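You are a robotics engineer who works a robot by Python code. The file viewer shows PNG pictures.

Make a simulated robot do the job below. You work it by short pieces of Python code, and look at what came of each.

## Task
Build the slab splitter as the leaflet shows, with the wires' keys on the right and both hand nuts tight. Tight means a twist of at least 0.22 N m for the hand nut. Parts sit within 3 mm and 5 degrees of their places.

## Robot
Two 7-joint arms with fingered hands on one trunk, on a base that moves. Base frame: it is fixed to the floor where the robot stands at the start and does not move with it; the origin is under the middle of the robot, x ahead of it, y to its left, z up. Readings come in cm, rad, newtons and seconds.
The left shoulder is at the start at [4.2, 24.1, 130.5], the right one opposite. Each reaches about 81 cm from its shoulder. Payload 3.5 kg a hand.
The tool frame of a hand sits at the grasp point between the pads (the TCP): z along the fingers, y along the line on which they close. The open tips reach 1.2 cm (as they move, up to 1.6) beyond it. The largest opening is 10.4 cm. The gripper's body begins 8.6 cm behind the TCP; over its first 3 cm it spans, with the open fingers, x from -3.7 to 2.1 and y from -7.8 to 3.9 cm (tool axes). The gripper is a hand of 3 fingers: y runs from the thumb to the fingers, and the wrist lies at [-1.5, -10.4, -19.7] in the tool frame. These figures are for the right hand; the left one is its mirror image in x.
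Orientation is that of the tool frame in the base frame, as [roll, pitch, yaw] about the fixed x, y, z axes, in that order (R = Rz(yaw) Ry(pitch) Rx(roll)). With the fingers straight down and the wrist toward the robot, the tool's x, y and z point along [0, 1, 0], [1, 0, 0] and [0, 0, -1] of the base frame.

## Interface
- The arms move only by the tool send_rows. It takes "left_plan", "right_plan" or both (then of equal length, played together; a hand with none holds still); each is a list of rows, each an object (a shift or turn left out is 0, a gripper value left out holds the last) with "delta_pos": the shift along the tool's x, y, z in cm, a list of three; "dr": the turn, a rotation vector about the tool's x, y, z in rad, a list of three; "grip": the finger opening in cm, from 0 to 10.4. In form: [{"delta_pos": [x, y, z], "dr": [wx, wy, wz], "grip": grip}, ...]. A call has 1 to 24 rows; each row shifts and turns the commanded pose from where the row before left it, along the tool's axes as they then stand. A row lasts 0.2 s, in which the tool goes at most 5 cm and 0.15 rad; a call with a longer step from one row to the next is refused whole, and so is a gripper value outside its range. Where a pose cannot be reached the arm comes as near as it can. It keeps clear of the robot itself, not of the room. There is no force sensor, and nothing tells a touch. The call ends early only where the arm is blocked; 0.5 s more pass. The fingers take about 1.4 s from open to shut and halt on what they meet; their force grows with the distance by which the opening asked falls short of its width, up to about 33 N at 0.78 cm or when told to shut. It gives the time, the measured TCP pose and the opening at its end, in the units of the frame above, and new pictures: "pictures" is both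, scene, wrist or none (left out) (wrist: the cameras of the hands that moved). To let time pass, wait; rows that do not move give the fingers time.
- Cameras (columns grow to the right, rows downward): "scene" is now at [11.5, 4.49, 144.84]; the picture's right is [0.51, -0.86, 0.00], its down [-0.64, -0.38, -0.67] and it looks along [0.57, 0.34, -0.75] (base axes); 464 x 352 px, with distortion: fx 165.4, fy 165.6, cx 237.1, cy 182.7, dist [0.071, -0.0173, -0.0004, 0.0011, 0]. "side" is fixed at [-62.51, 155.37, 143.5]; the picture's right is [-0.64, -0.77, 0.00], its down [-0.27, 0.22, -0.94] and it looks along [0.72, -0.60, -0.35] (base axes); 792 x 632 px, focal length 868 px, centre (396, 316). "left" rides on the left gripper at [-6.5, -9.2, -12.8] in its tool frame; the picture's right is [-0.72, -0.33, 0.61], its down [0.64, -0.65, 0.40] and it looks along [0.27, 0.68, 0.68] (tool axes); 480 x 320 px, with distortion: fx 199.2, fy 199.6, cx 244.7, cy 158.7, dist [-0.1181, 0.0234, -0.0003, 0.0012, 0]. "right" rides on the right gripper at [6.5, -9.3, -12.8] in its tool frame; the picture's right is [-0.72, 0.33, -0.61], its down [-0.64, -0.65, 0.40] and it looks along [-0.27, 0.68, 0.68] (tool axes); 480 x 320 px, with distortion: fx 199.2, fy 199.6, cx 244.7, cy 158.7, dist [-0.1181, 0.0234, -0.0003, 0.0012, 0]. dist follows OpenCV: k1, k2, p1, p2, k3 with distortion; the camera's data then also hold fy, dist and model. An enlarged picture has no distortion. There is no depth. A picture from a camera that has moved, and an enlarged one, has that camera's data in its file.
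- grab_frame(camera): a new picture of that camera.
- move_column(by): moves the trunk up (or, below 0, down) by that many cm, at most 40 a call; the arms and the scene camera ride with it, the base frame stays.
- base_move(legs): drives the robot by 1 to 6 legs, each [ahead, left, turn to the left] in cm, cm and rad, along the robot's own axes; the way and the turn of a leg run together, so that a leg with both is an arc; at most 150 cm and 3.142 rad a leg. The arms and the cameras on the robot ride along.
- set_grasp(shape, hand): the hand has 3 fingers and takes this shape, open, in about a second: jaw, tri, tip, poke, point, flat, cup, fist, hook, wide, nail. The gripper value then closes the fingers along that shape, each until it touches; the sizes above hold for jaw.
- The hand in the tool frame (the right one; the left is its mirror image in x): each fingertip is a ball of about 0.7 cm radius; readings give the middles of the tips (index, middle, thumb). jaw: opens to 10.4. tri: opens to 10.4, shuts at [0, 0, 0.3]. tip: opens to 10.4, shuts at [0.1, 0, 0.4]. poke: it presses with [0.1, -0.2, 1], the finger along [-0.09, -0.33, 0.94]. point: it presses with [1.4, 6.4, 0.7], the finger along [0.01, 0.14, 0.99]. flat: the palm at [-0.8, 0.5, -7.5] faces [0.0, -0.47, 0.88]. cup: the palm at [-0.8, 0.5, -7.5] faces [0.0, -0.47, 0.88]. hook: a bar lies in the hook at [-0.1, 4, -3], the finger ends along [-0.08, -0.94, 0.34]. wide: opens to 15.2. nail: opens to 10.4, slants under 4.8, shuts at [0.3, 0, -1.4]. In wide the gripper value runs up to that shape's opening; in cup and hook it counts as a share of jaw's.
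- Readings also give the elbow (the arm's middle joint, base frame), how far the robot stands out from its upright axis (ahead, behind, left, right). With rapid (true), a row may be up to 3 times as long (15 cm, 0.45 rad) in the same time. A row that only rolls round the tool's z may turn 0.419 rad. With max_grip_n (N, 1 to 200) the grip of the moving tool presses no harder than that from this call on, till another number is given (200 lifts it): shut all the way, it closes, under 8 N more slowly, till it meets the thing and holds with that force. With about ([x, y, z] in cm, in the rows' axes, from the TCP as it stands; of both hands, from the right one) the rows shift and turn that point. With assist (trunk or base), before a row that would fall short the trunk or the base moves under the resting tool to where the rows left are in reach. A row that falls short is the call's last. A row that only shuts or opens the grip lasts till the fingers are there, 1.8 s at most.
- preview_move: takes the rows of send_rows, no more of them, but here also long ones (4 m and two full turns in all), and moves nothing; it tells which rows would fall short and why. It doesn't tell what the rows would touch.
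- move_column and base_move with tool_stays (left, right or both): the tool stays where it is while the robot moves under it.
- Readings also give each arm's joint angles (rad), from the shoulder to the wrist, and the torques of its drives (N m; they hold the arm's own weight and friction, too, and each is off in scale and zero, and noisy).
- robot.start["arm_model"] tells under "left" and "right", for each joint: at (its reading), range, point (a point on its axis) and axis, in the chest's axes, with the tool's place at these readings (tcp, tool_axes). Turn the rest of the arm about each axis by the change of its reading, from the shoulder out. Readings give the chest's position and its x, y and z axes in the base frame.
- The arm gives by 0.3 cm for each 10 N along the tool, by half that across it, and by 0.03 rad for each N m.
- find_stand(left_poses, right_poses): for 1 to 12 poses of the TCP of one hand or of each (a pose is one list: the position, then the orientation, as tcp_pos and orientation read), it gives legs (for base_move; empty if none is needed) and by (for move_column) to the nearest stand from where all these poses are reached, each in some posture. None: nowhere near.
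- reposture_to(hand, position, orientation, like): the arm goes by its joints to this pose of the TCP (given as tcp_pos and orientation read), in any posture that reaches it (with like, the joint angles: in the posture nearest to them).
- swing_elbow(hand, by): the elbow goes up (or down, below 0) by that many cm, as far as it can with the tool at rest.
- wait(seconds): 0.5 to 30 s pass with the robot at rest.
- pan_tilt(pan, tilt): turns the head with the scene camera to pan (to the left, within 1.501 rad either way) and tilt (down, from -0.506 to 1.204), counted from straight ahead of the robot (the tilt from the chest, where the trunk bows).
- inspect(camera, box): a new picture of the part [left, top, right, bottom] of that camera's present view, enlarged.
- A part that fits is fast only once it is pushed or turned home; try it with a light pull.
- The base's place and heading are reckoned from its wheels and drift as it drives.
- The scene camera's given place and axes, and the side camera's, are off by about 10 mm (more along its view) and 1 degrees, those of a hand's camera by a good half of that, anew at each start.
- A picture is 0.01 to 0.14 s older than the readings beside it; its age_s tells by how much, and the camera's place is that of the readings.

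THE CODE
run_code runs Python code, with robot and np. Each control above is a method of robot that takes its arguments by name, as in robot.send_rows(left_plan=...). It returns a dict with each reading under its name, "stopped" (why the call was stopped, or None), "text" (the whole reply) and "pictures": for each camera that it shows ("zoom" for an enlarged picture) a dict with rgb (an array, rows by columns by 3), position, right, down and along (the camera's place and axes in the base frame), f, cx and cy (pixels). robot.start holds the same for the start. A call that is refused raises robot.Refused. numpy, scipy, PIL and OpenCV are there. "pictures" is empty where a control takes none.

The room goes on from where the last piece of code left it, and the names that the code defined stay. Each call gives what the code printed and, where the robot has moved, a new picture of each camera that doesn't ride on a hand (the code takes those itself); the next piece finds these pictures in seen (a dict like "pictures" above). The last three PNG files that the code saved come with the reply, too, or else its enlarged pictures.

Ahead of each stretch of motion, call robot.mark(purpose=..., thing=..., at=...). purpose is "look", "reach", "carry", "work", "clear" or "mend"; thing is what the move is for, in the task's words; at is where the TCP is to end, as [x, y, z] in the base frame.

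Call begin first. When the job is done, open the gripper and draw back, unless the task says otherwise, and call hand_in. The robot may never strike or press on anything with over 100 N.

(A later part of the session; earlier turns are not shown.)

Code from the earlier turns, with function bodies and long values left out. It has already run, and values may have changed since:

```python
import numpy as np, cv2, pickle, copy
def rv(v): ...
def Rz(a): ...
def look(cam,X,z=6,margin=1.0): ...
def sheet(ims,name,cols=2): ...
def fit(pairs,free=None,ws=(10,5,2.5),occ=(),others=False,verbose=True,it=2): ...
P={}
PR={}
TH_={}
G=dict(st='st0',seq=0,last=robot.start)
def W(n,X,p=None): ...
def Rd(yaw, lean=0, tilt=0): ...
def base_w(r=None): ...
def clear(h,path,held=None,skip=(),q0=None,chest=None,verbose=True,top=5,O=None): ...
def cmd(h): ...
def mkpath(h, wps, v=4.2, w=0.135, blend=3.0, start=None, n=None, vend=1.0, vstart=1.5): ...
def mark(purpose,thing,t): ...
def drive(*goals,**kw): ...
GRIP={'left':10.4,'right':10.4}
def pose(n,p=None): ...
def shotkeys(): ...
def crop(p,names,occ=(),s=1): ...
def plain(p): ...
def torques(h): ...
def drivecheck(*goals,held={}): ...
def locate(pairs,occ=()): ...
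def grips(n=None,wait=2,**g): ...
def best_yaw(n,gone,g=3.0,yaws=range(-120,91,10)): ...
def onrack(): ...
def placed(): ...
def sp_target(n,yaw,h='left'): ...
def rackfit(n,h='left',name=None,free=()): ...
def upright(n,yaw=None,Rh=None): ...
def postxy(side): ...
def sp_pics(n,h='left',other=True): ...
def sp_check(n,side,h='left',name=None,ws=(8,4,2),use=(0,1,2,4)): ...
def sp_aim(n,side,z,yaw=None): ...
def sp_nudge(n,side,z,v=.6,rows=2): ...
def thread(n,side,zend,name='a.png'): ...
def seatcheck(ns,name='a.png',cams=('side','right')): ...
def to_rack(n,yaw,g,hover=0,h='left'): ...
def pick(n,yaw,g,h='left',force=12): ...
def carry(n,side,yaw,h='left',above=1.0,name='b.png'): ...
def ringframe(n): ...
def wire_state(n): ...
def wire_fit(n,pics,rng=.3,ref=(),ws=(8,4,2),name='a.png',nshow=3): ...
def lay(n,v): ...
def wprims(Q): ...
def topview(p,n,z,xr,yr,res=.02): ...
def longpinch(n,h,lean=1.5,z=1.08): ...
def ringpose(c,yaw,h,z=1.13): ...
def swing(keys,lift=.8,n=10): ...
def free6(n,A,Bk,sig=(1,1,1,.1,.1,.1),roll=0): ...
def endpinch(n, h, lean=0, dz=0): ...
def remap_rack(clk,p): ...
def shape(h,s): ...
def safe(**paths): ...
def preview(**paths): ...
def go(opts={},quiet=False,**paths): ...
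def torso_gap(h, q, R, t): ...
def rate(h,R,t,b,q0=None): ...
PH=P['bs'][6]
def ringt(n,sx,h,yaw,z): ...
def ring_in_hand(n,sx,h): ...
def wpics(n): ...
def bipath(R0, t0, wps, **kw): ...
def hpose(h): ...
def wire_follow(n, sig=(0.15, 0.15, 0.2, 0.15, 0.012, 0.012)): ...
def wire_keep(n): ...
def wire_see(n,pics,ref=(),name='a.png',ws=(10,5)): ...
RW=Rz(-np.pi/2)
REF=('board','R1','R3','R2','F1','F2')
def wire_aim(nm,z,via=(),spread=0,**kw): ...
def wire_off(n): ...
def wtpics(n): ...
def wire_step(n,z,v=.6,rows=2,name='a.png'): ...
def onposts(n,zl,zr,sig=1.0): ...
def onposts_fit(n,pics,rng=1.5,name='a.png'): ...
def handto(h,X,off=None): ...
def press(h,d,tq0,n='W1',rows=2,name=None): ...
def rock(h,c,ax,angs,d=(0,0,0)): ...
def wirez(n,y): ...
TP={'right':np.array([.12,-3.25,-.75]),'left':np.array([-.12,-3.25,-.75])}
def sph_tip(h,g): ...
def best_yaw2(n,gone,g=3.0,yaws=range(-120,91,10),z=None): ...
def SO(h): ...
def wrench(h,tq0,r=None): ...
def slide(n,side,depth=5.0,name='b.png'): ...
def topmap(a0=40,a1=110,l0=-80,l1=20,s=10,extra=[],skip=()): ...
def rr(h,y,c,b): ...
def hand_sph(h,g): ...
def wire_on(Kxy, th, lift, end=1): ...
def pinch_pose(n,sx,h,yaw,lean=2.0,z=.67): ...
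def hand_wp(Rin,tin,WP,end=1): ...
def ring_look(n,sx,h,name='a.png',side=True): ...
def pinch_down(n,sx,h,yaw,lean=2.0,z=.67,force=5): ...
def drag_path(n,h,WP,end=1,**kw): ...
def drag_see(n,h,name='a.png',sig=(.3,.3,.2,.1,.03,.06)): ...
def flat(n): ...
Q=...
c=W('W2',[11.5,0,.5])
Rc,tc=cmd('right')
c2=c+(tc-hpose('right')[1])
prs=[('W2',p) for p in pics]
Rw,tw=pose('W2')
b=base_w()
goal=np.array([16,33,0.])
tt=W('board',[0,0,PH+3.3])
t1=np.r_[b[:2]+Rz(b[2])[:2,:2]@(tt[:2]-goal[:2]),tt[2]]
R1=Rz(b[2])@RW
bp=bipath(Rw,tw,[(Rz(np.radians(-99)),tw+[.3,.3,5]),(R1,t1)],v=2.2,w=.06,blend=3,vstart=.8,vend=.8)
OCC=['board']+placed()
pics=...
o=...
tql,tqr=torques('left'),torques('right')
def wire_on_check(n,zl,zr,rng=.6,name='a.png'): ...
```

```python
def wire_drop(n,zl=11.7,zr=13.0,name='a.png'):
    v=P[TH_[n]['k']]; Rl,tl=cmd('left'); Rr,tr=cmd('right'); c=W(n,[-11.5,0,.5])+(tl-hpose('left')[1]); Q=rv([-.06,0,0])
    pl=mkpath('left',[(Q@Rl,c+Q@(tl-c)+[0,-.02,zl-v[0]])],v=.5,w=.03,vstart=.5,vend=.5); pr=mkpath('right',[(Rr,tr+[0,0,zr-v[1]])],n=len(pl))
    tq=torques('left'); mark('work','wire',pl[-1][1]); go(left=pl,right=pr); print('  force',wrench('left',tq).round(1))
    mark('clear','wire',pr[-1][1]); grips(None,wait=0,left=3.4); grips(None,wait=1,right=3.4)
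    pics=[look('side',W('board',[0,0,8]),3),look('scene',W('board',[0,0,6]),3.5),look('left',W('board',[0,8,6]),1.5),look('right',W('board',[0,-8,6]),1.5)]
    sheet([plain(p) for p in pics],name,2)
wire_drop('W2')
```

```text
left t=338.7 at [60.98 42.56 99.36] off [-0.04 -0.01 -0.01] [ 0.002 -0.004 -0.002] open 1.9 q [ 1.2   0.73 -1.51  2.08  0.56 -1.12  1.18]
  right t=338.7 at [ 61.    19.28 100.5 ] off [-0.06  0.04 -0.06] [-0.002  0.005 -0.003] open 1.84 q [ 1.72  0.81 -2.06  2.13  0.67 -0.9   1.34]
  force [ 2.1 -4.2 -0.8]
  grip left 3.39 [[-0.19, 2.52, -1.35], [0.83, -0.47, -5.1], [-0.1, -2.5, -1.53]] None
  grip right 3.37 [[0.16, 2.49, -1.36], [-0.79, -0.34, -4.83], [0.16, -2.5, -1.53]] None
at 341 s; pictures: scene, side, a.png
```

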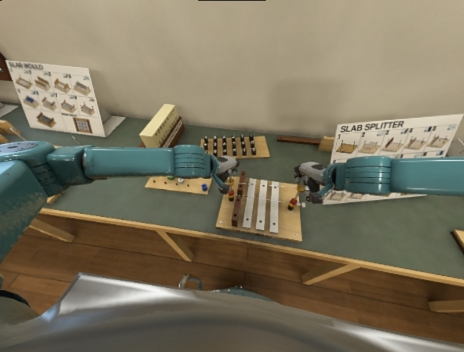

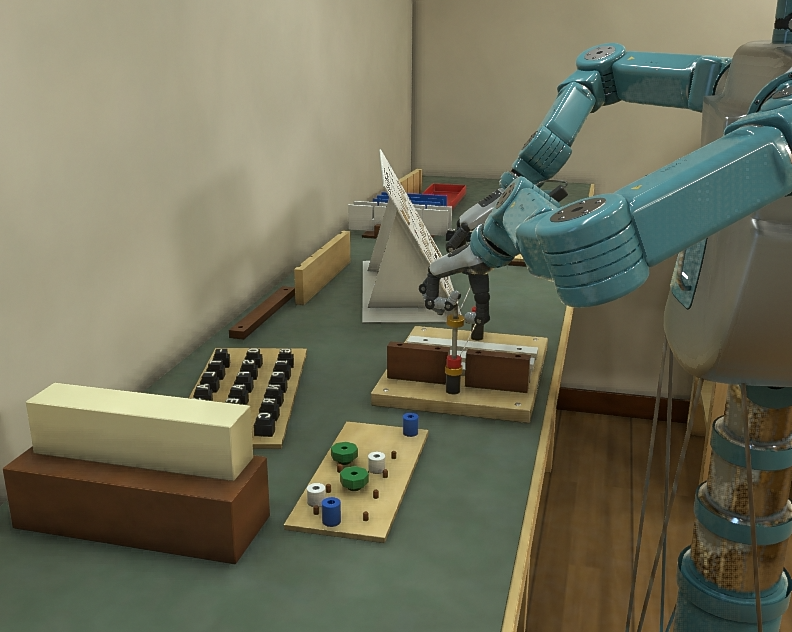

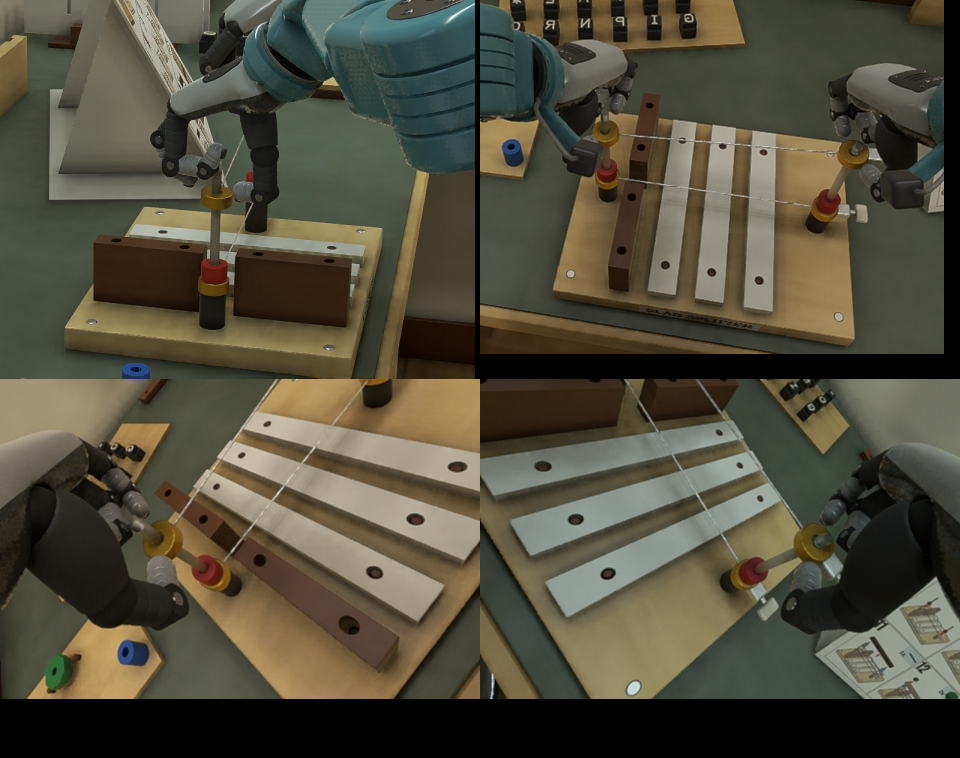

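```python
def wire_tap(n,zl,zr,yb=-7.2,push=.55,name='a.png'):
    onposts(n,zl,zr); onposts_fit(n,wtpics(n),.8,name=None); zw=wirez(n,yb)
    Rr,tr=handto('right',W('board',[0,yb,zw+.07]),TP['right']); t0=cmd('right')[1]; up=W('board',[0,0,PH])[2]-.1
    pr=mkpath('right',[(None,np.r_[t0[:2],up+.4],3.6),(Rr,np.r_[tr[:2],max(up,tr[2]+1.5)]),(Rr,tr+[0,0,-push],None,.7)],v=2,blend=1.0,vend=.6); pr+=[pr[-1]]*1
    tl=cmd('left')[1]; pl=mkpath('left',[(None,np.r_[tl[:2],up+2.5])],v=1.5)
    if safe(left=pl,right=pr):
        mark('work','wire',tr); go(left=pl,right=pr)
        pics=[look('side',W('board',[0,0,8]),3),look('scene',W('board',[0,0,6]),3.5),look('left',W('board',[0,8,6]),1.5),look('right',W('board',[0,-3,8]),1.5)]
        sheet([plain(p) for p in pics],name,2)
wire_tap('W2',11.1,12.8)
```

```text
fit W2/le 54:0.50 W2/ri 68:0.49 W2/si 85:0.38 W2/si 57:0.39 W2/sc 71:0.34 W2/sc 90:0.29 W2/le 63:0.37 W2/ri 79:0.38
   W2 left z 10.89 right z 12.81 [-0.016  0.017 -0.041  0.018]
  left t=343.5 at [ 60.8   42.68 105.3 ] off [-0.22  0.12 -0.02] [ 0.001 -0.004  0.002] open 3.38 q [ 1.33  0.74 -1.46  2.15  0.72 -1.21  1.16]
  right t=343.5 at [ 63.99  24.88 100.46] off [ 0.01 -0.02  0.58] [ 0.004 -0.003 -0.003] open 3.55 q [ 1.71  0.59 -2.03  1.94  0.78 -0.89  1.35]
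at 344 s; pictures: scene, side, a.png
```

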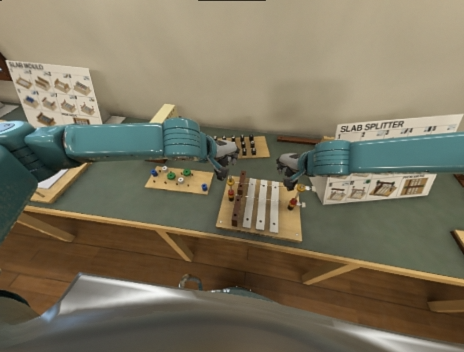

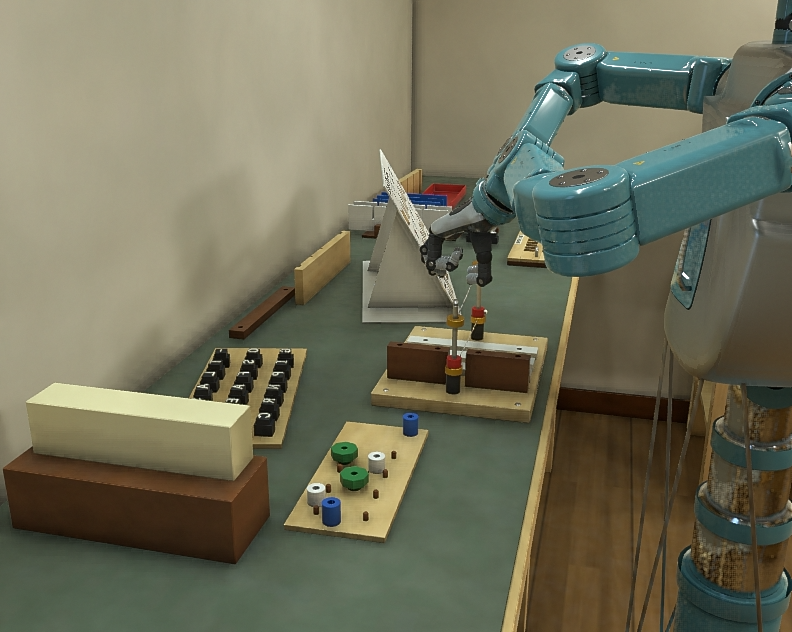

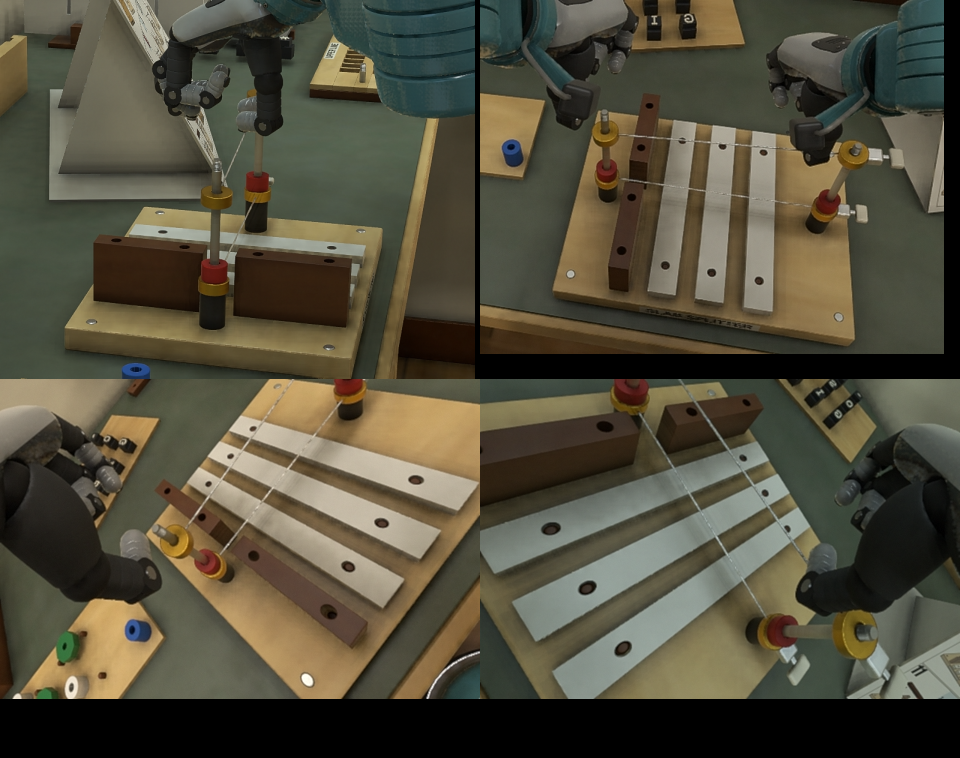

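```python
onposts('W2',10.89,12.81); PR[TH_['W2']['k']][1][2:5]=.08
A,K=W('W2',[-11.5,0,0]),W('W2',[11.5,0,0]); pics=[look('left',A,4),look('right',K,3),look('side',A),look('side',K),look('scene',A,6),look('scene',K,6),look('left',np.r_[A[:2],93],1.6),look('right',np.r_[K[0],K[1]+4,93],1.6)]
onposts_fit('W2',pics,.4); print(wrench('right',tqr),G['last']['right_fingertips'],P['fs'],P['rs'])
```

```text
fit W2/le 65:0.58 W2/ri 60:0.66 W2/si 92:0.36 W2/si 63:0.31 W2/sc 86:0.24 W2/sc 91:0.42 W2/le 86:0.37 W2/ri 83:0.53
   W2 left z 10.90 right z 12.75 [-0.016  0.036 -0.043  0.022]
[-1.375 -1.554  6.689] [[0.23, 2.42, -1.32], [-0.92, -0.41, -4.7], [0.11, -2.52, -1.41]] [4.79  0.993 5.465 0.436] [11.     1.394  1.156  0.45 ]
at 344 s; pictures: a.png
```

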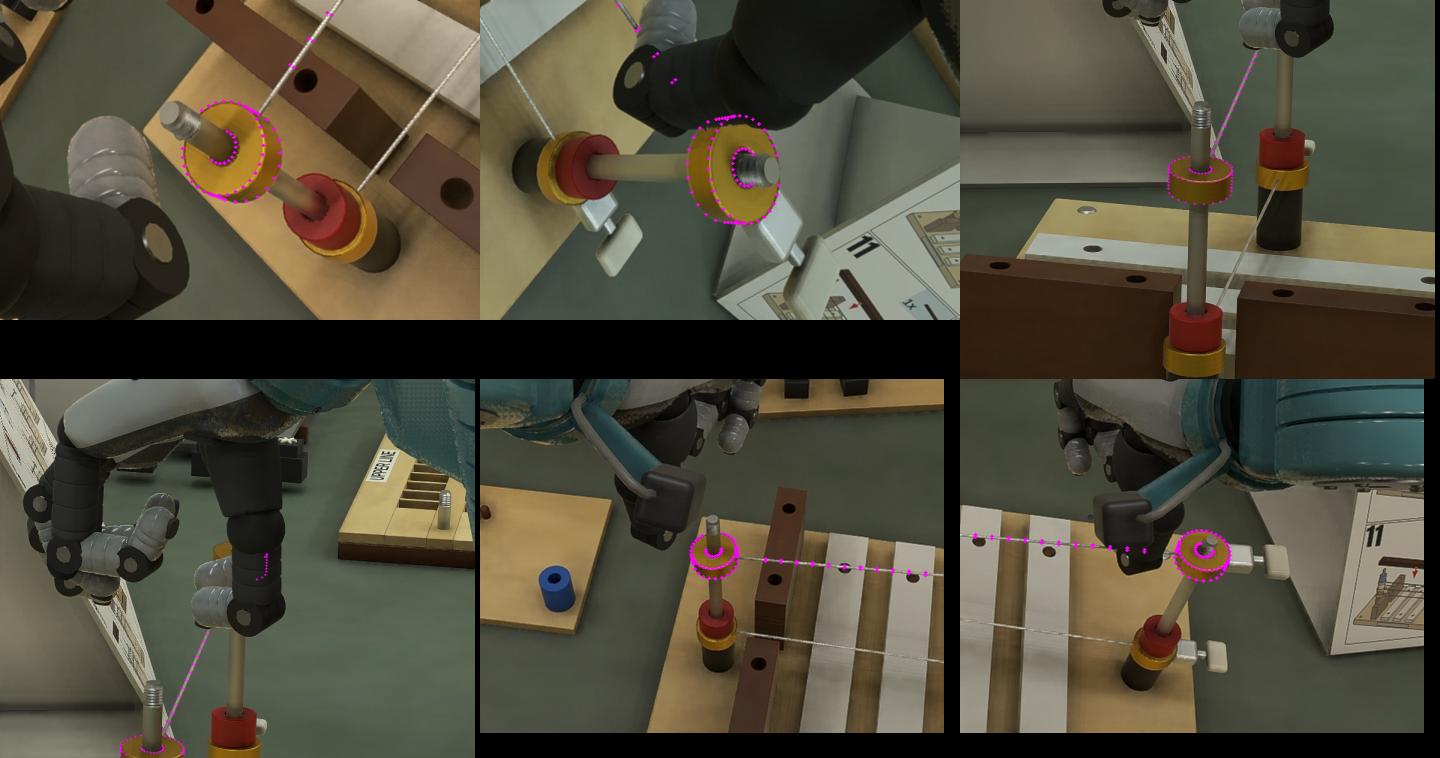

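```python
R,t=cmd('right'); g=GRIP['right']
pr=[(R,t+np.array(d),g) for d in([.12,0,-.1],[0,0,-.2],[-.12,0,-.3],[0,0,-.4],[0,0,-.4])]
mark('work','wire',pr[-1][1]); go(right=pr); print(wrench('right',tqr))
pics=[look('side',W('board',[0,0,8]),3),look('scene',W('board',[0,0,6]),3.5),look('left',W('board',[0,8,6]),1.5),look('right',W('board',[0,-3,8]),1.5)]
sheet([plain(p) for p in pics],'a.png',2)
```

```text
right t=344.6 at [ 63.88  24.92 100.1 ] off [-0.1   0.02  0.62] [-0.001  0.004  0.   ] open 3.59 q [ 1.7   0.58 -2.03  1.93  0.79 -0.89  1.34]
[-1.149 -0.561 12.775]
at 345 s; pictures: scene, side, a.png
```

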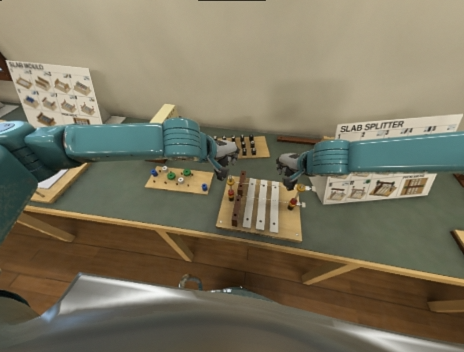

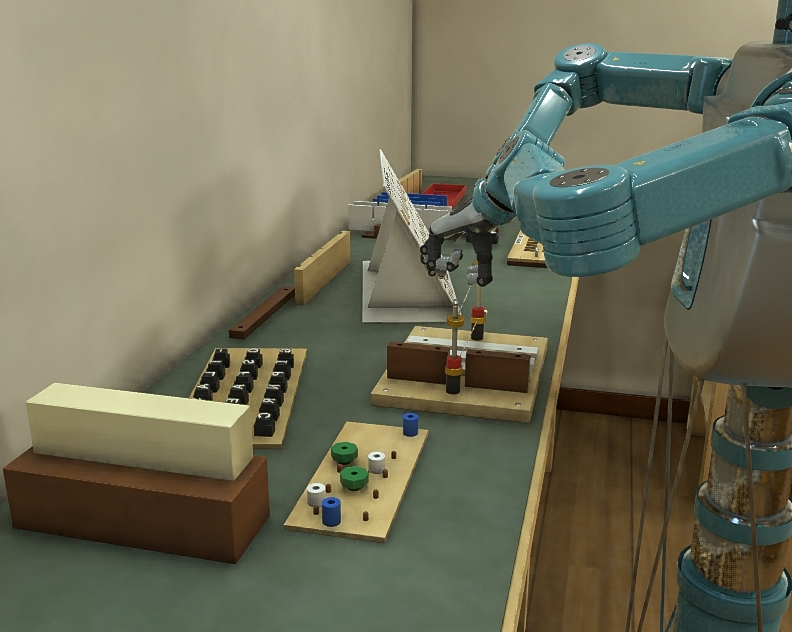

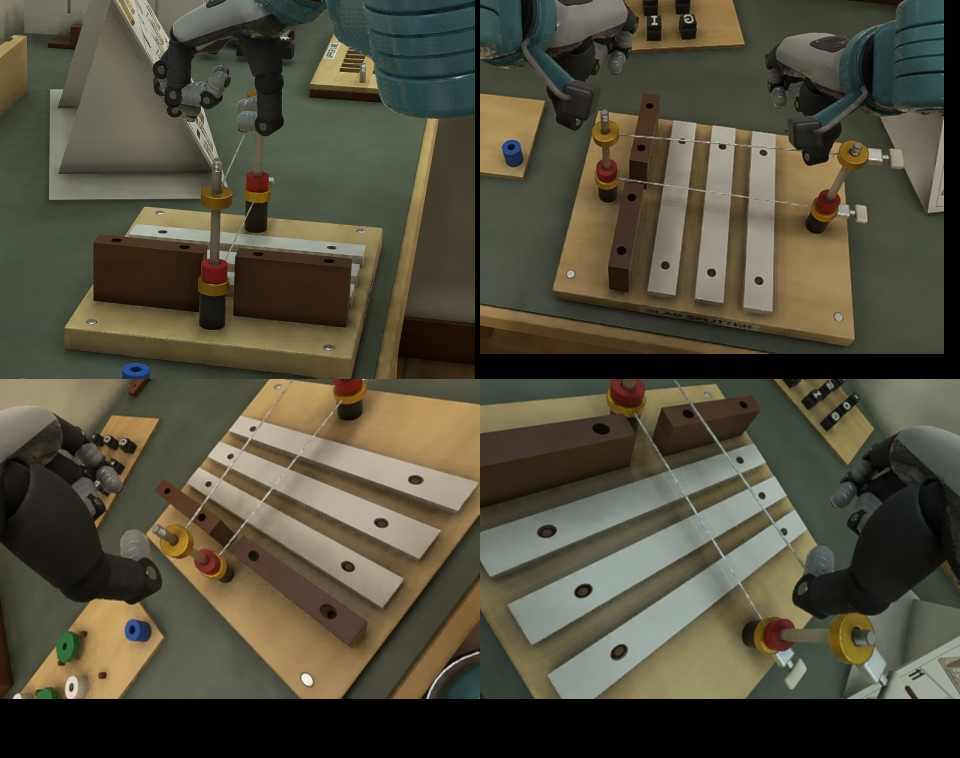

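```python
onposts('W2',10.9,12.75); onposts_fit('W2',[look('left',A,4),look('right',K,3),look('side',A),look('scene',A,6),look('scene',K,6),look('left',np.r_[A[:2],93],1.6),look('right',np.r_[K[0],K[1]+4,93],1.6)],.4,name=None)
IP=np.array([.23,2.4,-.64]); X=W('W2',[15.15,0,.8]); print(X)
Rr,tr=handto('right',X,IP); t0=cmd('right')[1]; tr=tr+[0,0,.45]; up=W('board',[0,0,PH])[2]+.5
print(t0,tr,hpose('right')[1])
pr=mkpath('right',[(None,np.r_[t0[:2],up+.3]),(Rr,np.r_[tr[:2],up+.3]),(Rr,tr+[0,0,.35],None,.7)],v=2,blend=1.0,vend=.6)
if safe(right=pr):
    mark('work','wire',tr); go(right=pr); tqr=torques('right')
    pics=[look('right',X,3),look('scene',X,6),look('side',X),look('right',np.r_[K[:2],93],1.6)]
    fit([(m,p) for m in REF+('W2',) for p in pics if p['cam']!='side'],shotkeys()[1:],ws=(8,4,2),occ=OCC+['W2'],verbose=False)
    Rh,th=hpose('right'); print('paddle in hand',Rh.T@(X-th),G['last']['right_fingertips']); sheet([crop(p,['W2']) for p in pics[:3]],'a.png',3)
```

```text
fit W2/le 67:0.56 W2/ri 63:0.65 W2/si 92:0.37 W2/sc 86:0.22 W2/sc 90:0.40 W2/le 86:0.36 W2/ri 86:0.54
   W2 left z 10.90 right z 12.72 [-0.01   0.024 -0.04   0.025]
[ 60.912  15.913 101.982]
[63.981 24.895 99.484] [ 58.772  14.61  101.058] [ 63.997  25.058 100.218]
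  right t=347.4 at [ 58.65  14.55 101.45] off [-0.12 -0.06  0.04] [ 0.001 -0.004 -0.002] open 3.55 q [ 1.74  1.   -2.09  2.22  0.71 -0.86  1.22]
paddle in hand [ 0.246  2.575 -0.555] [[0.23, 2.42, -1.32], [-0.92, -0.41, -4.7], [0.27, -2.53, -1.47]]
at 347 s; pictures: scene, side, a.png
```

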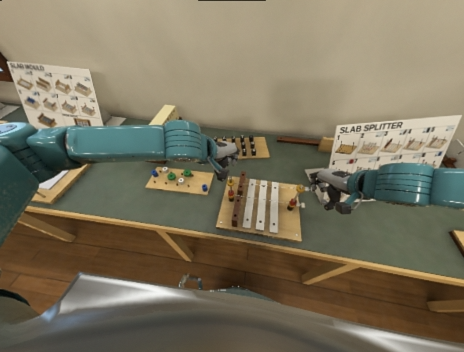

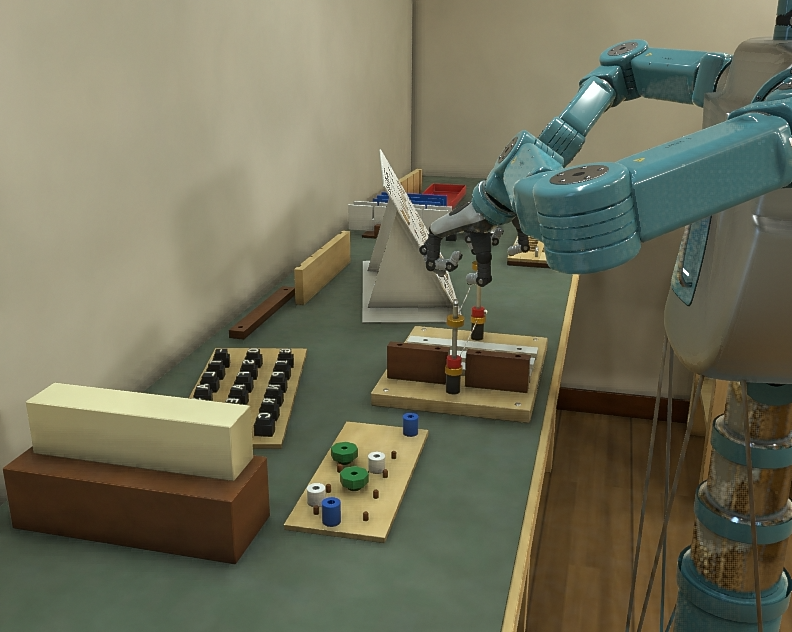

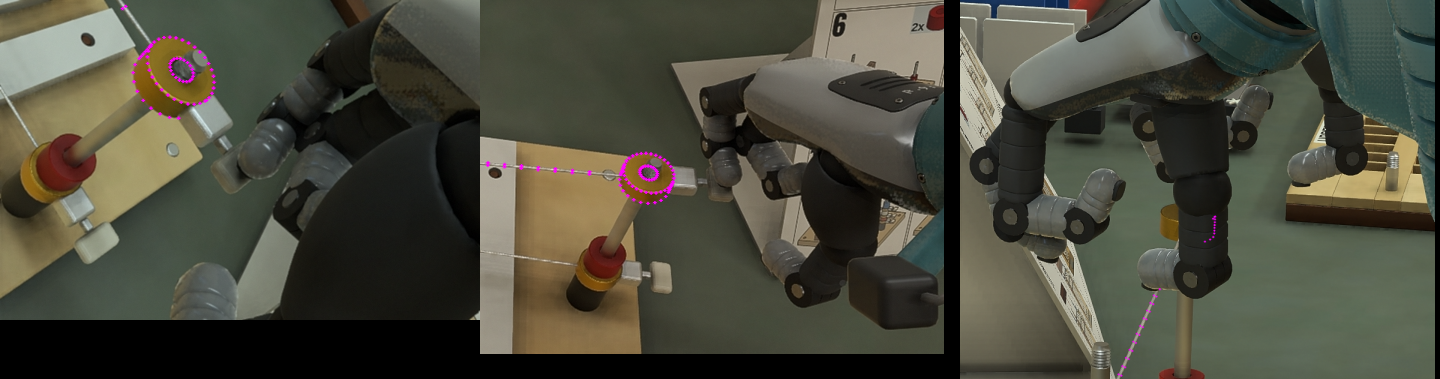

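```python
R,t=cmd('right'); pr=[(R,t+R@np.array(d),g) for d in([0,.12,.05],[0,.15,.3],[0,.1,.55],[0,.05,.75],[0,.05,.75])]
go(right=pr); print(wrench('right',tqr),G['last']['right_fingertips'])
pics=[look('side',W('board',[0,0,8]),3),look('scene',W('board',[0,0,6]),3.5),look('left',W('board',[0,8,6]),1.5),look('right',W('board',[0,-8,8]),1.5)]
sheet([plain(p) for p in pics],'a.png',2)
```

```text
right t=348.5 at [ 58.83  14.39 100.59] off [ 0.01 -0.24 -0.07] [ 0.002 -0.004 -0.004] open 3.57 q [ 1.72  1.   -2.09  2.21  0.68 -0.85  1.22]
[ 0.075 -0.827  1.47 ] [[0.3, 2.58, -1.36], [-0.92, -0.41, -4.7], [0.27, -2.53, -1.47]]
at 349 s; pictures: scene, side, a.png
```

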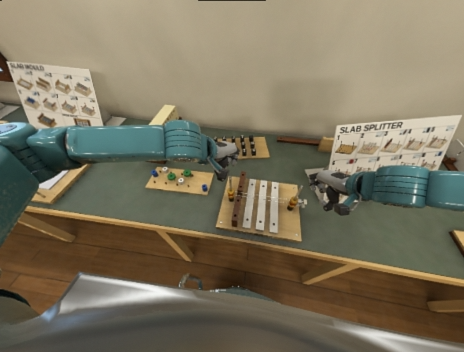

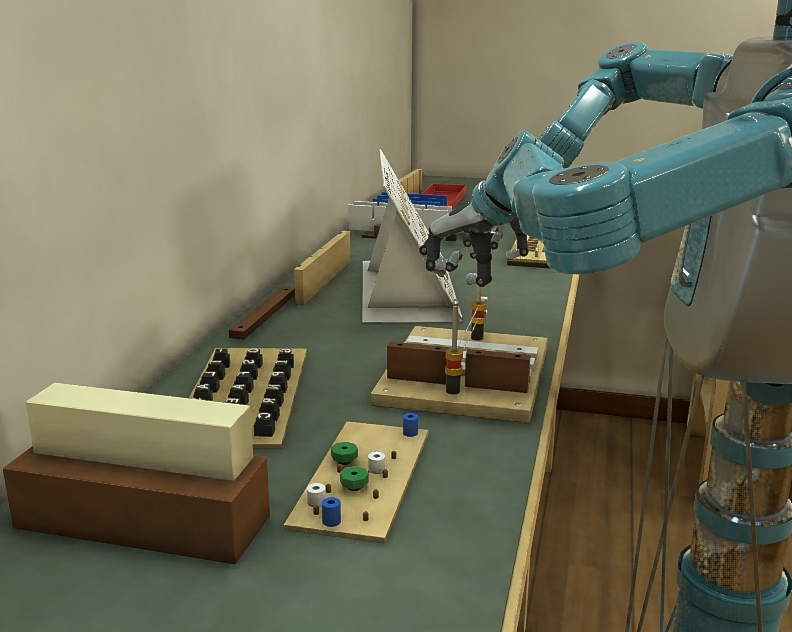

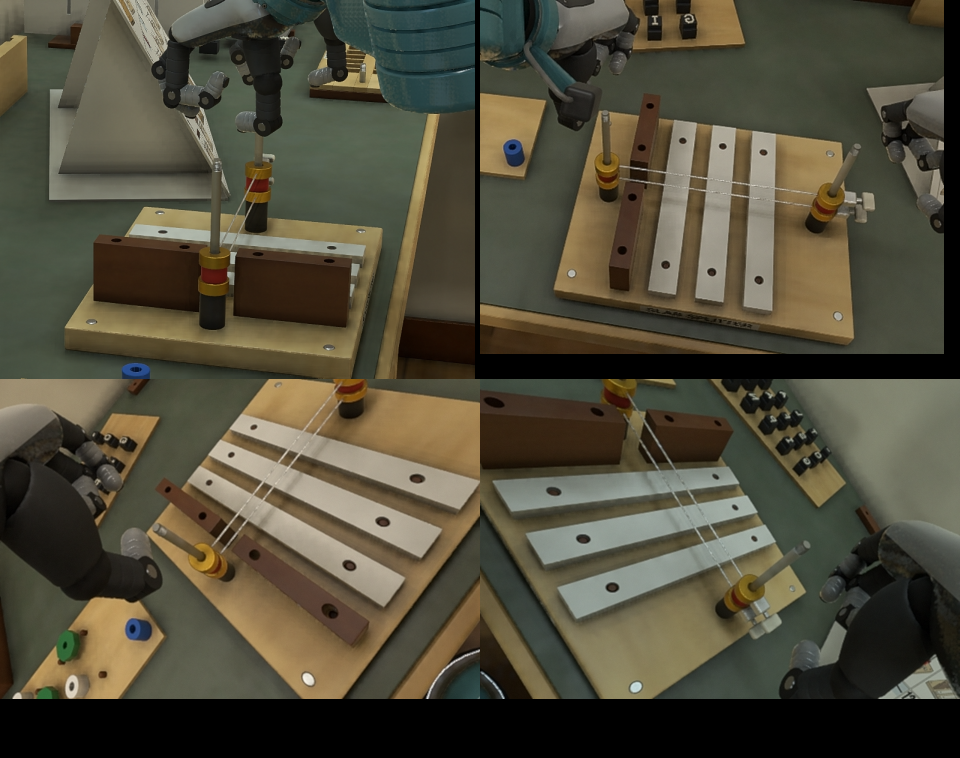

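```python
onposts('W2',5.6,5.6); A,K=W('W2',[-11.5,0,0]),W('W2',[11.5,0,0])
pics=[look('left',A,4),look('right',K,4),look('side',A),look('side',K),look('scene',A,6),look('scene',K,6),look('left',W('board',[0,6,4]),1.6),look('right',W('board',[0,-6,4]),1.6)]; onposts_fit('W2',pics,.3)
OCC=['board']+placed()
best_yaw2('Wh2',[],2.9); best_yaw2('Wh1',['Wh2'],2.9)
```

```text
fit W2/le 70:0.54 W2/ri 65:0.41 W2/si 131:0.34 W2/si 165:0.36 W2/sc 91:0.28 W2/sc 91:0.21 W2/le 111:0.40 W2/ri 102:0.30
   W2 left z 5.60 right z 5.60 [-0.013 -0.049  0.02   0.014]
Wh2 -120:-0.0N2 -110:-0.3rac -100:-0.3rac -90:-0.1rac -80:-0.3rac -70:-0.4rac -60:-0.4rac -50:-0.3B2 -40:-0.3B2 -30:-0.0B2 -20:0.4B2 -10:0.8B2 0:1.3B2 10:1.4N2 20:0.9soa 30:0.3soa 40:0.1soa 50:0.3N2 60:0.0rac 70:-0.2rac 80:-0.3rac 90:-0.1rac
Wh1 -120:0.1N2 -110:0.0N2 -100:0.0N2 -90:0.1N2 -80:0.4N2 -70:0.2rac -60:-0.1rac -50:-0.4rac -40:-0.4rac -30:-0.4rac -20:-0.5N1 -10:-0.5N1 0:-0.4N1 10:-0.2N1 20:0.1N1 30:0.6N1 40:0.5N2 50:0.1N2 60:-0.1N2 70:-0.2N2 80:-0.2N2 90:-0.1N2
at 349 s; pictures: a.png
```

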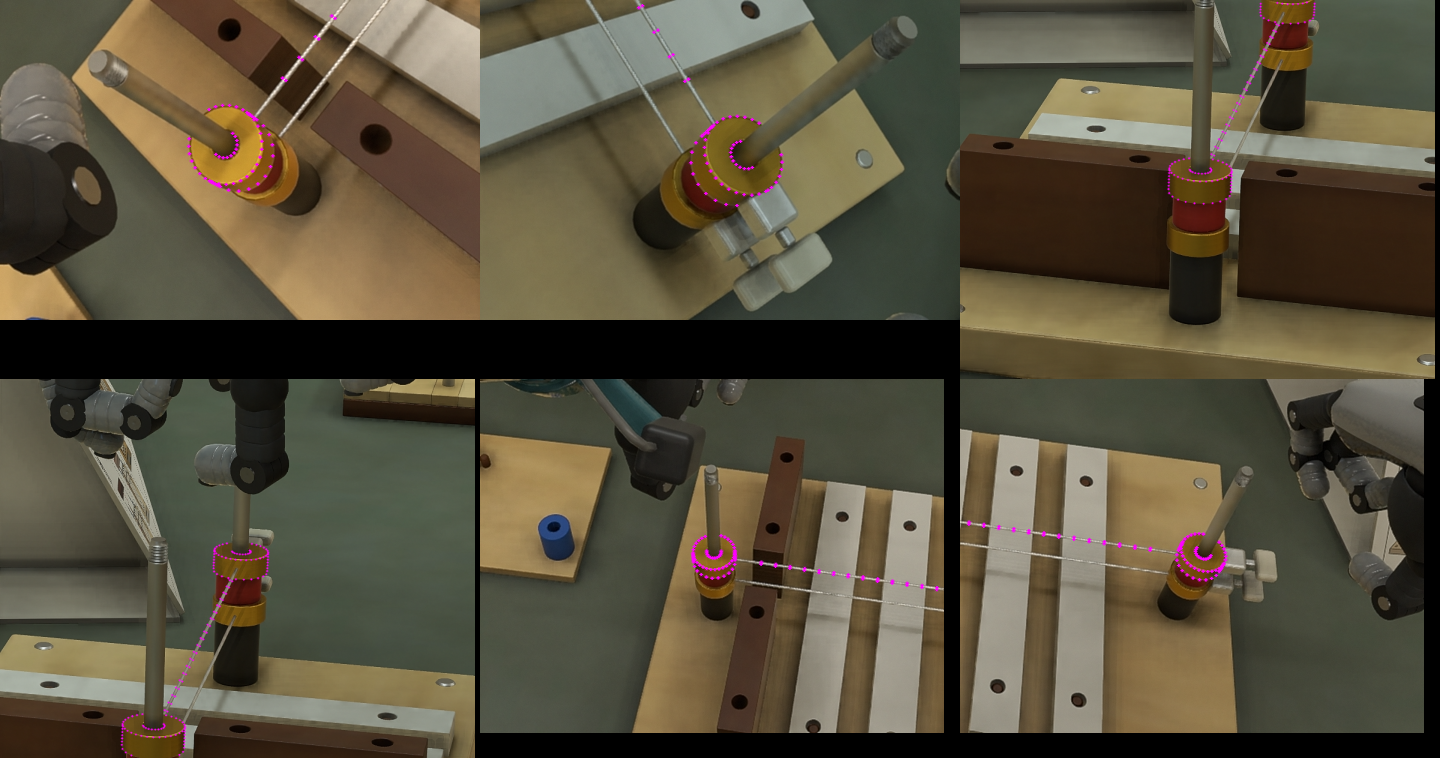

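```python
mark('reach','white spacer',W('Wh2',[0,0,1.6])); shape('left','tip')
Rg,Xg=sp_target('Wh2',-2); t0=cmd('left')[1]
pl=mkpath('left',[(Rd(-12),[65,60,103],3.0),(Rg,Xg+[-.5,-.5,5],3.0),(Rg,Xg+[0,0,2.6],3.0,2)],blend=2.5)
t1=cmd('right')[1]; pr=mkpath('right',[(Rd(62),[51,-5,108],3.6)],blend=3,n=len(pl))
clear('left',pl,skip=['Wh2']); clear('right',pr)
if safe(left=pl,right=pr):
    go(left=pl,right=pr); rackfit('Wh2',name='a.png',free=['Wh2']); print(pose('Wh2')[1])
    pick('Wh2',-2,3.0,force=8)
    if 1.2<G['last']['left_opening']<2.3: print(carry('Wh2',-1,-30))
```

```text
shape left tip 9.26 [[-0.09, 5.71, 0.32], [0.81, -0.39, -4.79], [-0.14, -5.89, 0.18]] None
left rows 12 ik err 0.00 limit (0.38, 4) q [ 1.01  0.97 -1.29  1.25  1.09 -0.62  0.36] elbow [ 35.  81. 120.] | [('soap', 1.6, 'middle', 11), ('B2', 1.9, 'thumb', 11), ('rackpegs', 2.8, 'thumb', 11), ('N2', 2.8, 'thumb', 11), ('soap', 2.8, 'palm', 11)]
right rows 12 ik err 0.00 limit (0.28, 4) q [ 1.32  1.68 -1.4   1.99  2.06 -0.99 -0.94] elbow [ 20. -21. 132.] | [('board', 2.7, 'index', 0), ('board', 5.6, 'palm', 0), ('W2', 7.0, 'index', 0), ('Rd2', 8.4, 'index', 0)]
  left t=352.4 at [71.61 75.01 90.9 ] off [-0.02 -0.03 -0.1 ] [ 0.001  0.001 -0.003] open 2.99 q [ 1.13  0.98 -1.49  1.24  1.14 -0.55  0.42]
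  right t=352.4 at [ 50.89  -5.08 107.94] off [-0.11 -0.08 -0.06] [ 0.006 -0.008 -0.001] open 3.57 q [ 1.94  1.7  -1.97  1.99  2.   -1.06 -0.91]
  fit Wh2/le 63:0.20 Wh2/si 71:0.31
[71.566 74.955 86.795]
  left t=353.3 at [71.56 74.88 88.37] off [ 0.06 -0.08 -0.11] [ 0.002  0.001 -0.004] open 2.99 q [ 1.1   0.96 -1.5   1.2   1.13 -0.51  0.42]
  grip left 1.58 [[0.0, 1.37, 0.31], [0.94, -0.31, -5.54], [0.0, -1.61, 0.27]] None
left rows 18 ik err 0.00 limit (0.37, 2) q [ 1.43 -0.03 -1.52  1.55  0.8  -1.3   1.09] elbow [ 49.  54. 124.] | [('rackpegs', 1.2, 'HELD', 0), ('board', 1.3, 'HELD', 17), ('soap', 1.6, 'middle', 0), ('rack', 1.7, 'HELD', 0), ('B2', 1.9, 'thumb', 0)]
  left t=359.3 at [ 60.67  19.21 105.52] off [-0.19 -0.19  0.  ] [-0.001 -0.004 -0.004] open 1.56 q [ 1.42 -0.04 -1.52  1.54  0.79 -1.3   1.09]
  fit Wh2/le 53:0.19 Wh2/si 61:0.19 Wh2/ri 62:0.25 Wh2/le 53:0.21 board/le 43:0.12 board/ri 45:0.22 board/le 65:0.15
  Wh2 off the post [-0.24 -0.15 15.8 ] tilt [ 0.9 -0.1] k [-0.232 -0.08  -0.098  0.015 -0.008 -0.   ] sd [0.009 0.015 0.018]
True
at 359 s; pictures: scene, side, a.png, b.png
```

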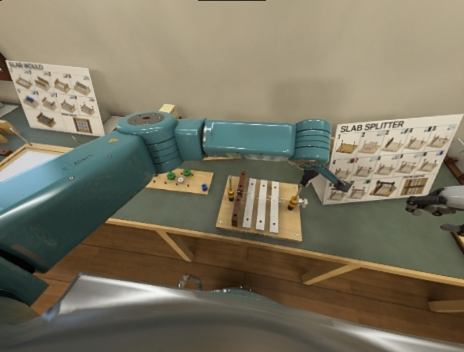

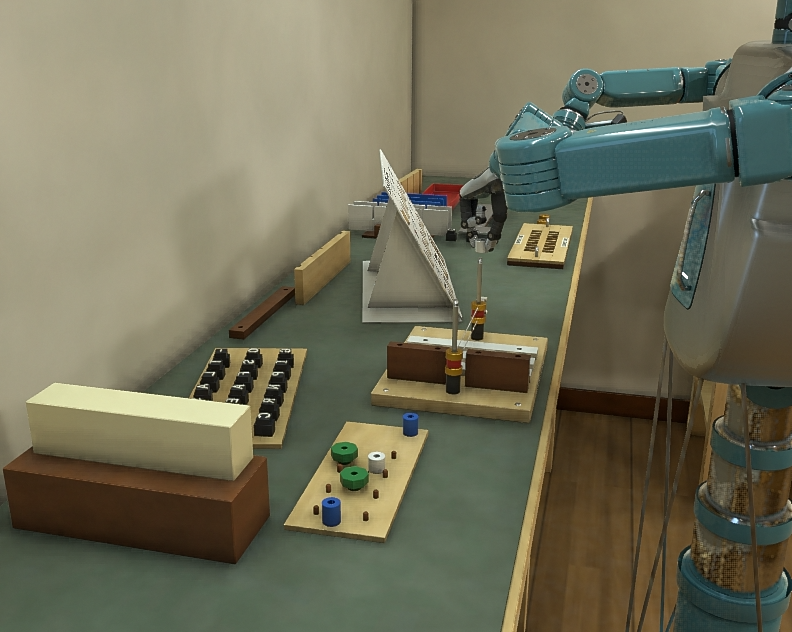

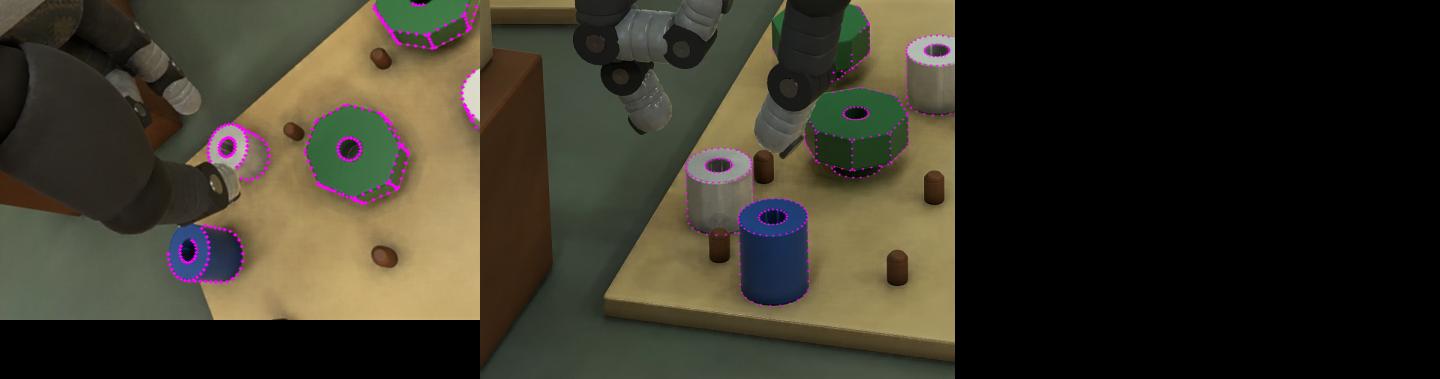

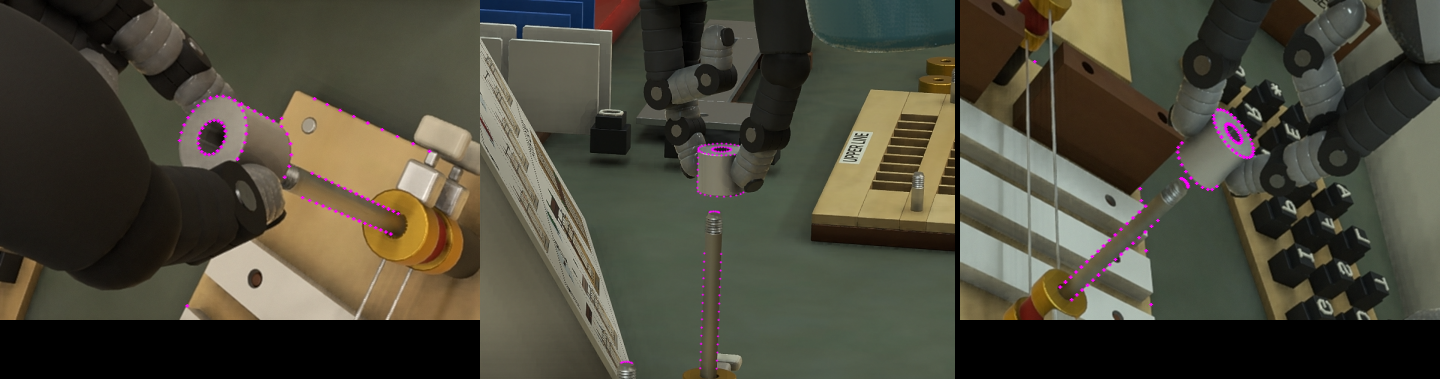

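```python
if thread('Wh2',-1,PH-3.6) and slide('Wh2',-1,2.0):
    if to_rack('Wh1',34,2.9,hover=2.4):
        rackfit('Wh1',name='a.png',free=['Wh1']); print(pose('Wh1')[1]); seatcheck(['Wh2'],None,cams=('scene','right'))
```

```text
fit Wh2/le 53:0.18 Wh2/si 61:0.17 Wh2/ri 62:0.26 Wh2/le 53:0.15 board/le 43:0.11 board/ri 36:0.23 board/le 65:0.15
  Wh2 off the post [-0.04  0.01 14.93] tilt [ 0.4 -0.2] k [-0.003 -0.005 -0.005  0.001  0.001  0.   ] sd [0.009 0.014 0.018]
  fit Wh2/le 53:0.21 Wh2/si 61:0.13 Wh2/ri 61:0.21 Wh2/le 53:0.17 board/le 42:0.12 board/ri 37:0.22 board/le 63:0.15
  Wh2 off the post [ 0.05  0.   14.22] tilt [-0.1  0.3] k [ 0.006  0.013  0.018  0.001 -0.001 -0.   ] sd [0.009 0.015 0.018]
  left t=362.0 at [ 61.    19.39 100.76] off [-0.05 -0.15 -0.16] [-0.004 -0.    -0.002] open 1.52 q [ 1.33 -0.03 -1.58  1.51  0.68 -1.22  1.11]
  force [-0.4  1.9  1.7]
  grip left 2.93 [[0.0, 2.22, 0.38], [0.89, -0.49, -4.87], [0.0, -2.33, 0.24]] None
left rows 20 ik err 0.00 limit (0.37, 2) q [ 1.04  0.88 -1.42  1.69  0.48 -1.27  1.61] elbow [ 37.  79. 119.] | [('board', 1.1, 'thumb', 0), ('N1', 1.7, 'index', 19), ('N2', 1.8, 'index', 19), ('rackpegs', 2.7, 'thumb', 19), ('rack', 2.9, 'index', 19)]
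  left t=367.9 at [66.47 65.78 90.79] off [-0.12  0.06 -0.01] [ 0.005  0.003 -0.003] open 2.85 q [ 1.1   0.89 -1.52  1.7   0.5  -1.25  1.65]
  fit Wh1/le 63:0.20 Wh1/si 75:0.28
[66.585 65.61  86.795]
  fit Wh2/sc 63:0.16 Wh2/ri 63:0.32
   Wh2 [ -0.012 -11.543   6.58 ]
at 368 s; pictures: scene, side, b.png, a.png
```

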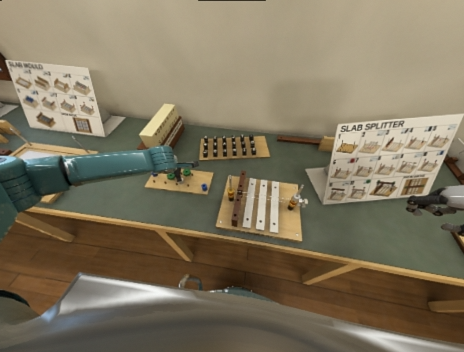

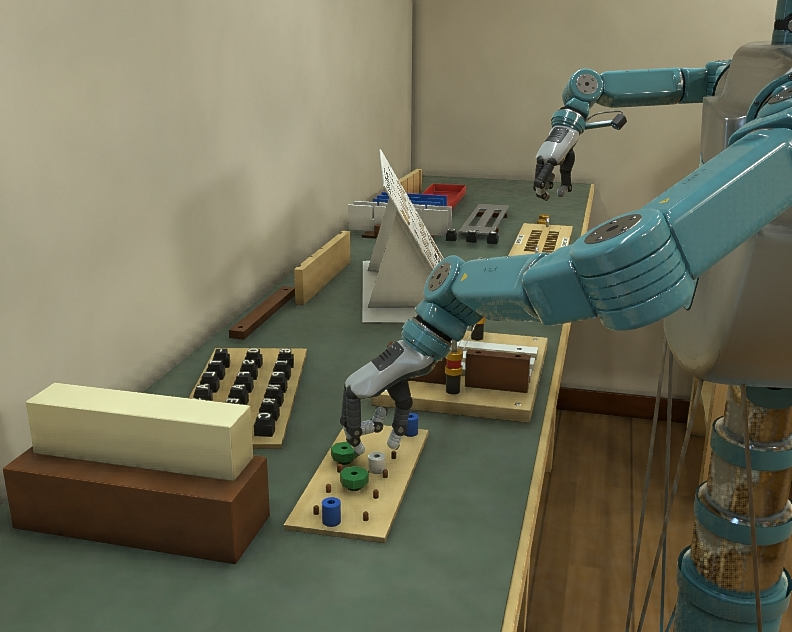

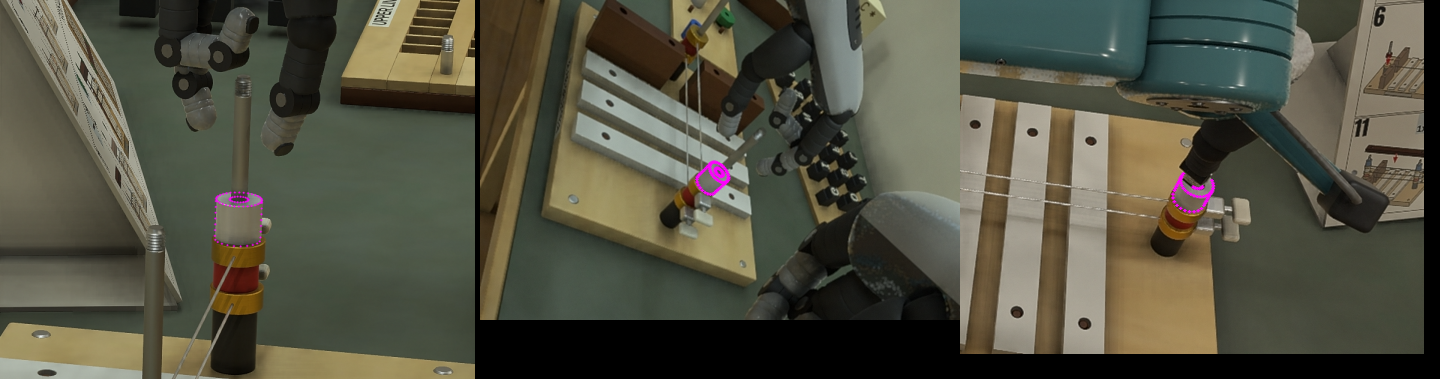

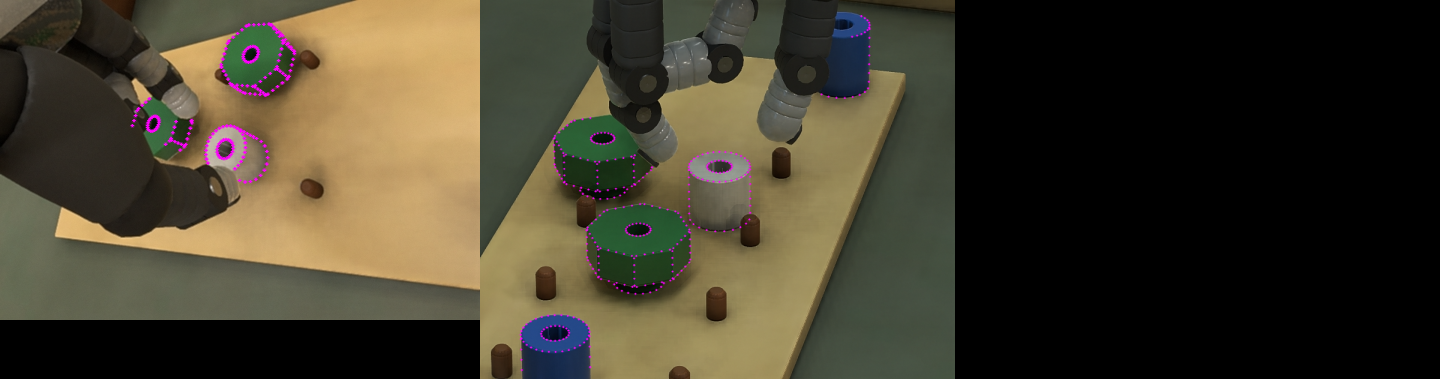

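```python
pick('Wh1',34,2.9,force=8)
if 1.2<G['last']['left_opening']<2.3 and carry('Wh1',1,-15):
    if thread('Wh1',1,PH-3.6): slide('Wh1',1,2.0)
```

```text
left t=369.0 at [66.3  65.42 88.36] off [-0.25 -0.09 -0.14] [0.    0.006 0.001] open 2.85 q [ 1.06  0.86 -1.52  1.65  0.47 -1.22  1.68]
  grip left 1.62 [[-0.04, 1.26, 0.44], [0.82, -0.3, -5.47], [-0.04, -1.69, 0.28]] None
left rows 13 ik err 0.00 limit (0.38, 4) q [ 1.35  0.66 -1.44  2.12  0.77 -1.39  1.19] elbow [ 44.  74. 124.] | [('rackpegs', 1.1, 'HELD', 0), ('board', 1.3, 'HELD', 12), ('N1', 1.4, 'index', 0), ('rack', 1.6, 'HELD', 0), ('N1', 1.7, 'HELD', 0)]
  left t=373.7 at [ 60.35  42.39 105.26] off [-0.2  -0.18 -0.24] [-0.001  0.002 -0.001] open 1.62 q [ 1.4   0.66 -1.5   2.12  0.79 -1.36  1.23]
  fit Wh1/le 43:0.62 Wh1/si 60:0.51 Wh1/ri 62:0.54 Wh1/le 54:1.06 board/le 45:0.12 board/ri 39:0.18 board/le 69:0.18
  Wh1 off the post [-0.5   0.1  15.62] tilt [ 0.6 -0.5] k [ 0.009 -0.377 -0.011  0.009  0.003 -0.   ] sd [0.01  0.014 0.016]
  fit Wh1/le 53:0.24 Wh1/si 64:0.20 Wh1/ri 59:0.18 Wh1/le 53:0.20 board/le 44:0.20 board/ri 31:0.16 board/le 67:0.16
  Wh1 off the post [ 0.09  0.07 15.05] tilt [0.2 0.3] k [ 0.008 -0.096  0.001  0.001 -0.007 -0.   ] sd [0.009 0.012 0.015]
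  fit Wh1/le 51:0.27 Wh1/si 63:0.14 Wh1/ri 59:0.20 Wh1/le 51:0.25 board/le 41:0.14 board/ri 31:0.15 board/le 64:0.17
  Wh1 off the post [-0.02 -0.11 14.15] tilt [-1.   0.5] k [-0.044 -0.01   0.032 -0.015 -0.001 -0.   ] sd [0.008 0.012 0.014]
  left t=376.6 at [ 60.92  42.42 100.75] off [-0.06 -0.08 -0.29] [-0.001 -0.002  0.001] open 1.45 q [ 1.31  0.66 -1.54  2.07  0.65 -1.29  1.24]
  force [-0.6  1.5  2. ]
  grip left 2.8 [[-0.04, 2.21, 0.46], [0.9, -0.33, -4.96], [-0.03, -2.41, 0.28]] None
at 378 s; pictures: scene, side, a.png, b.png
```

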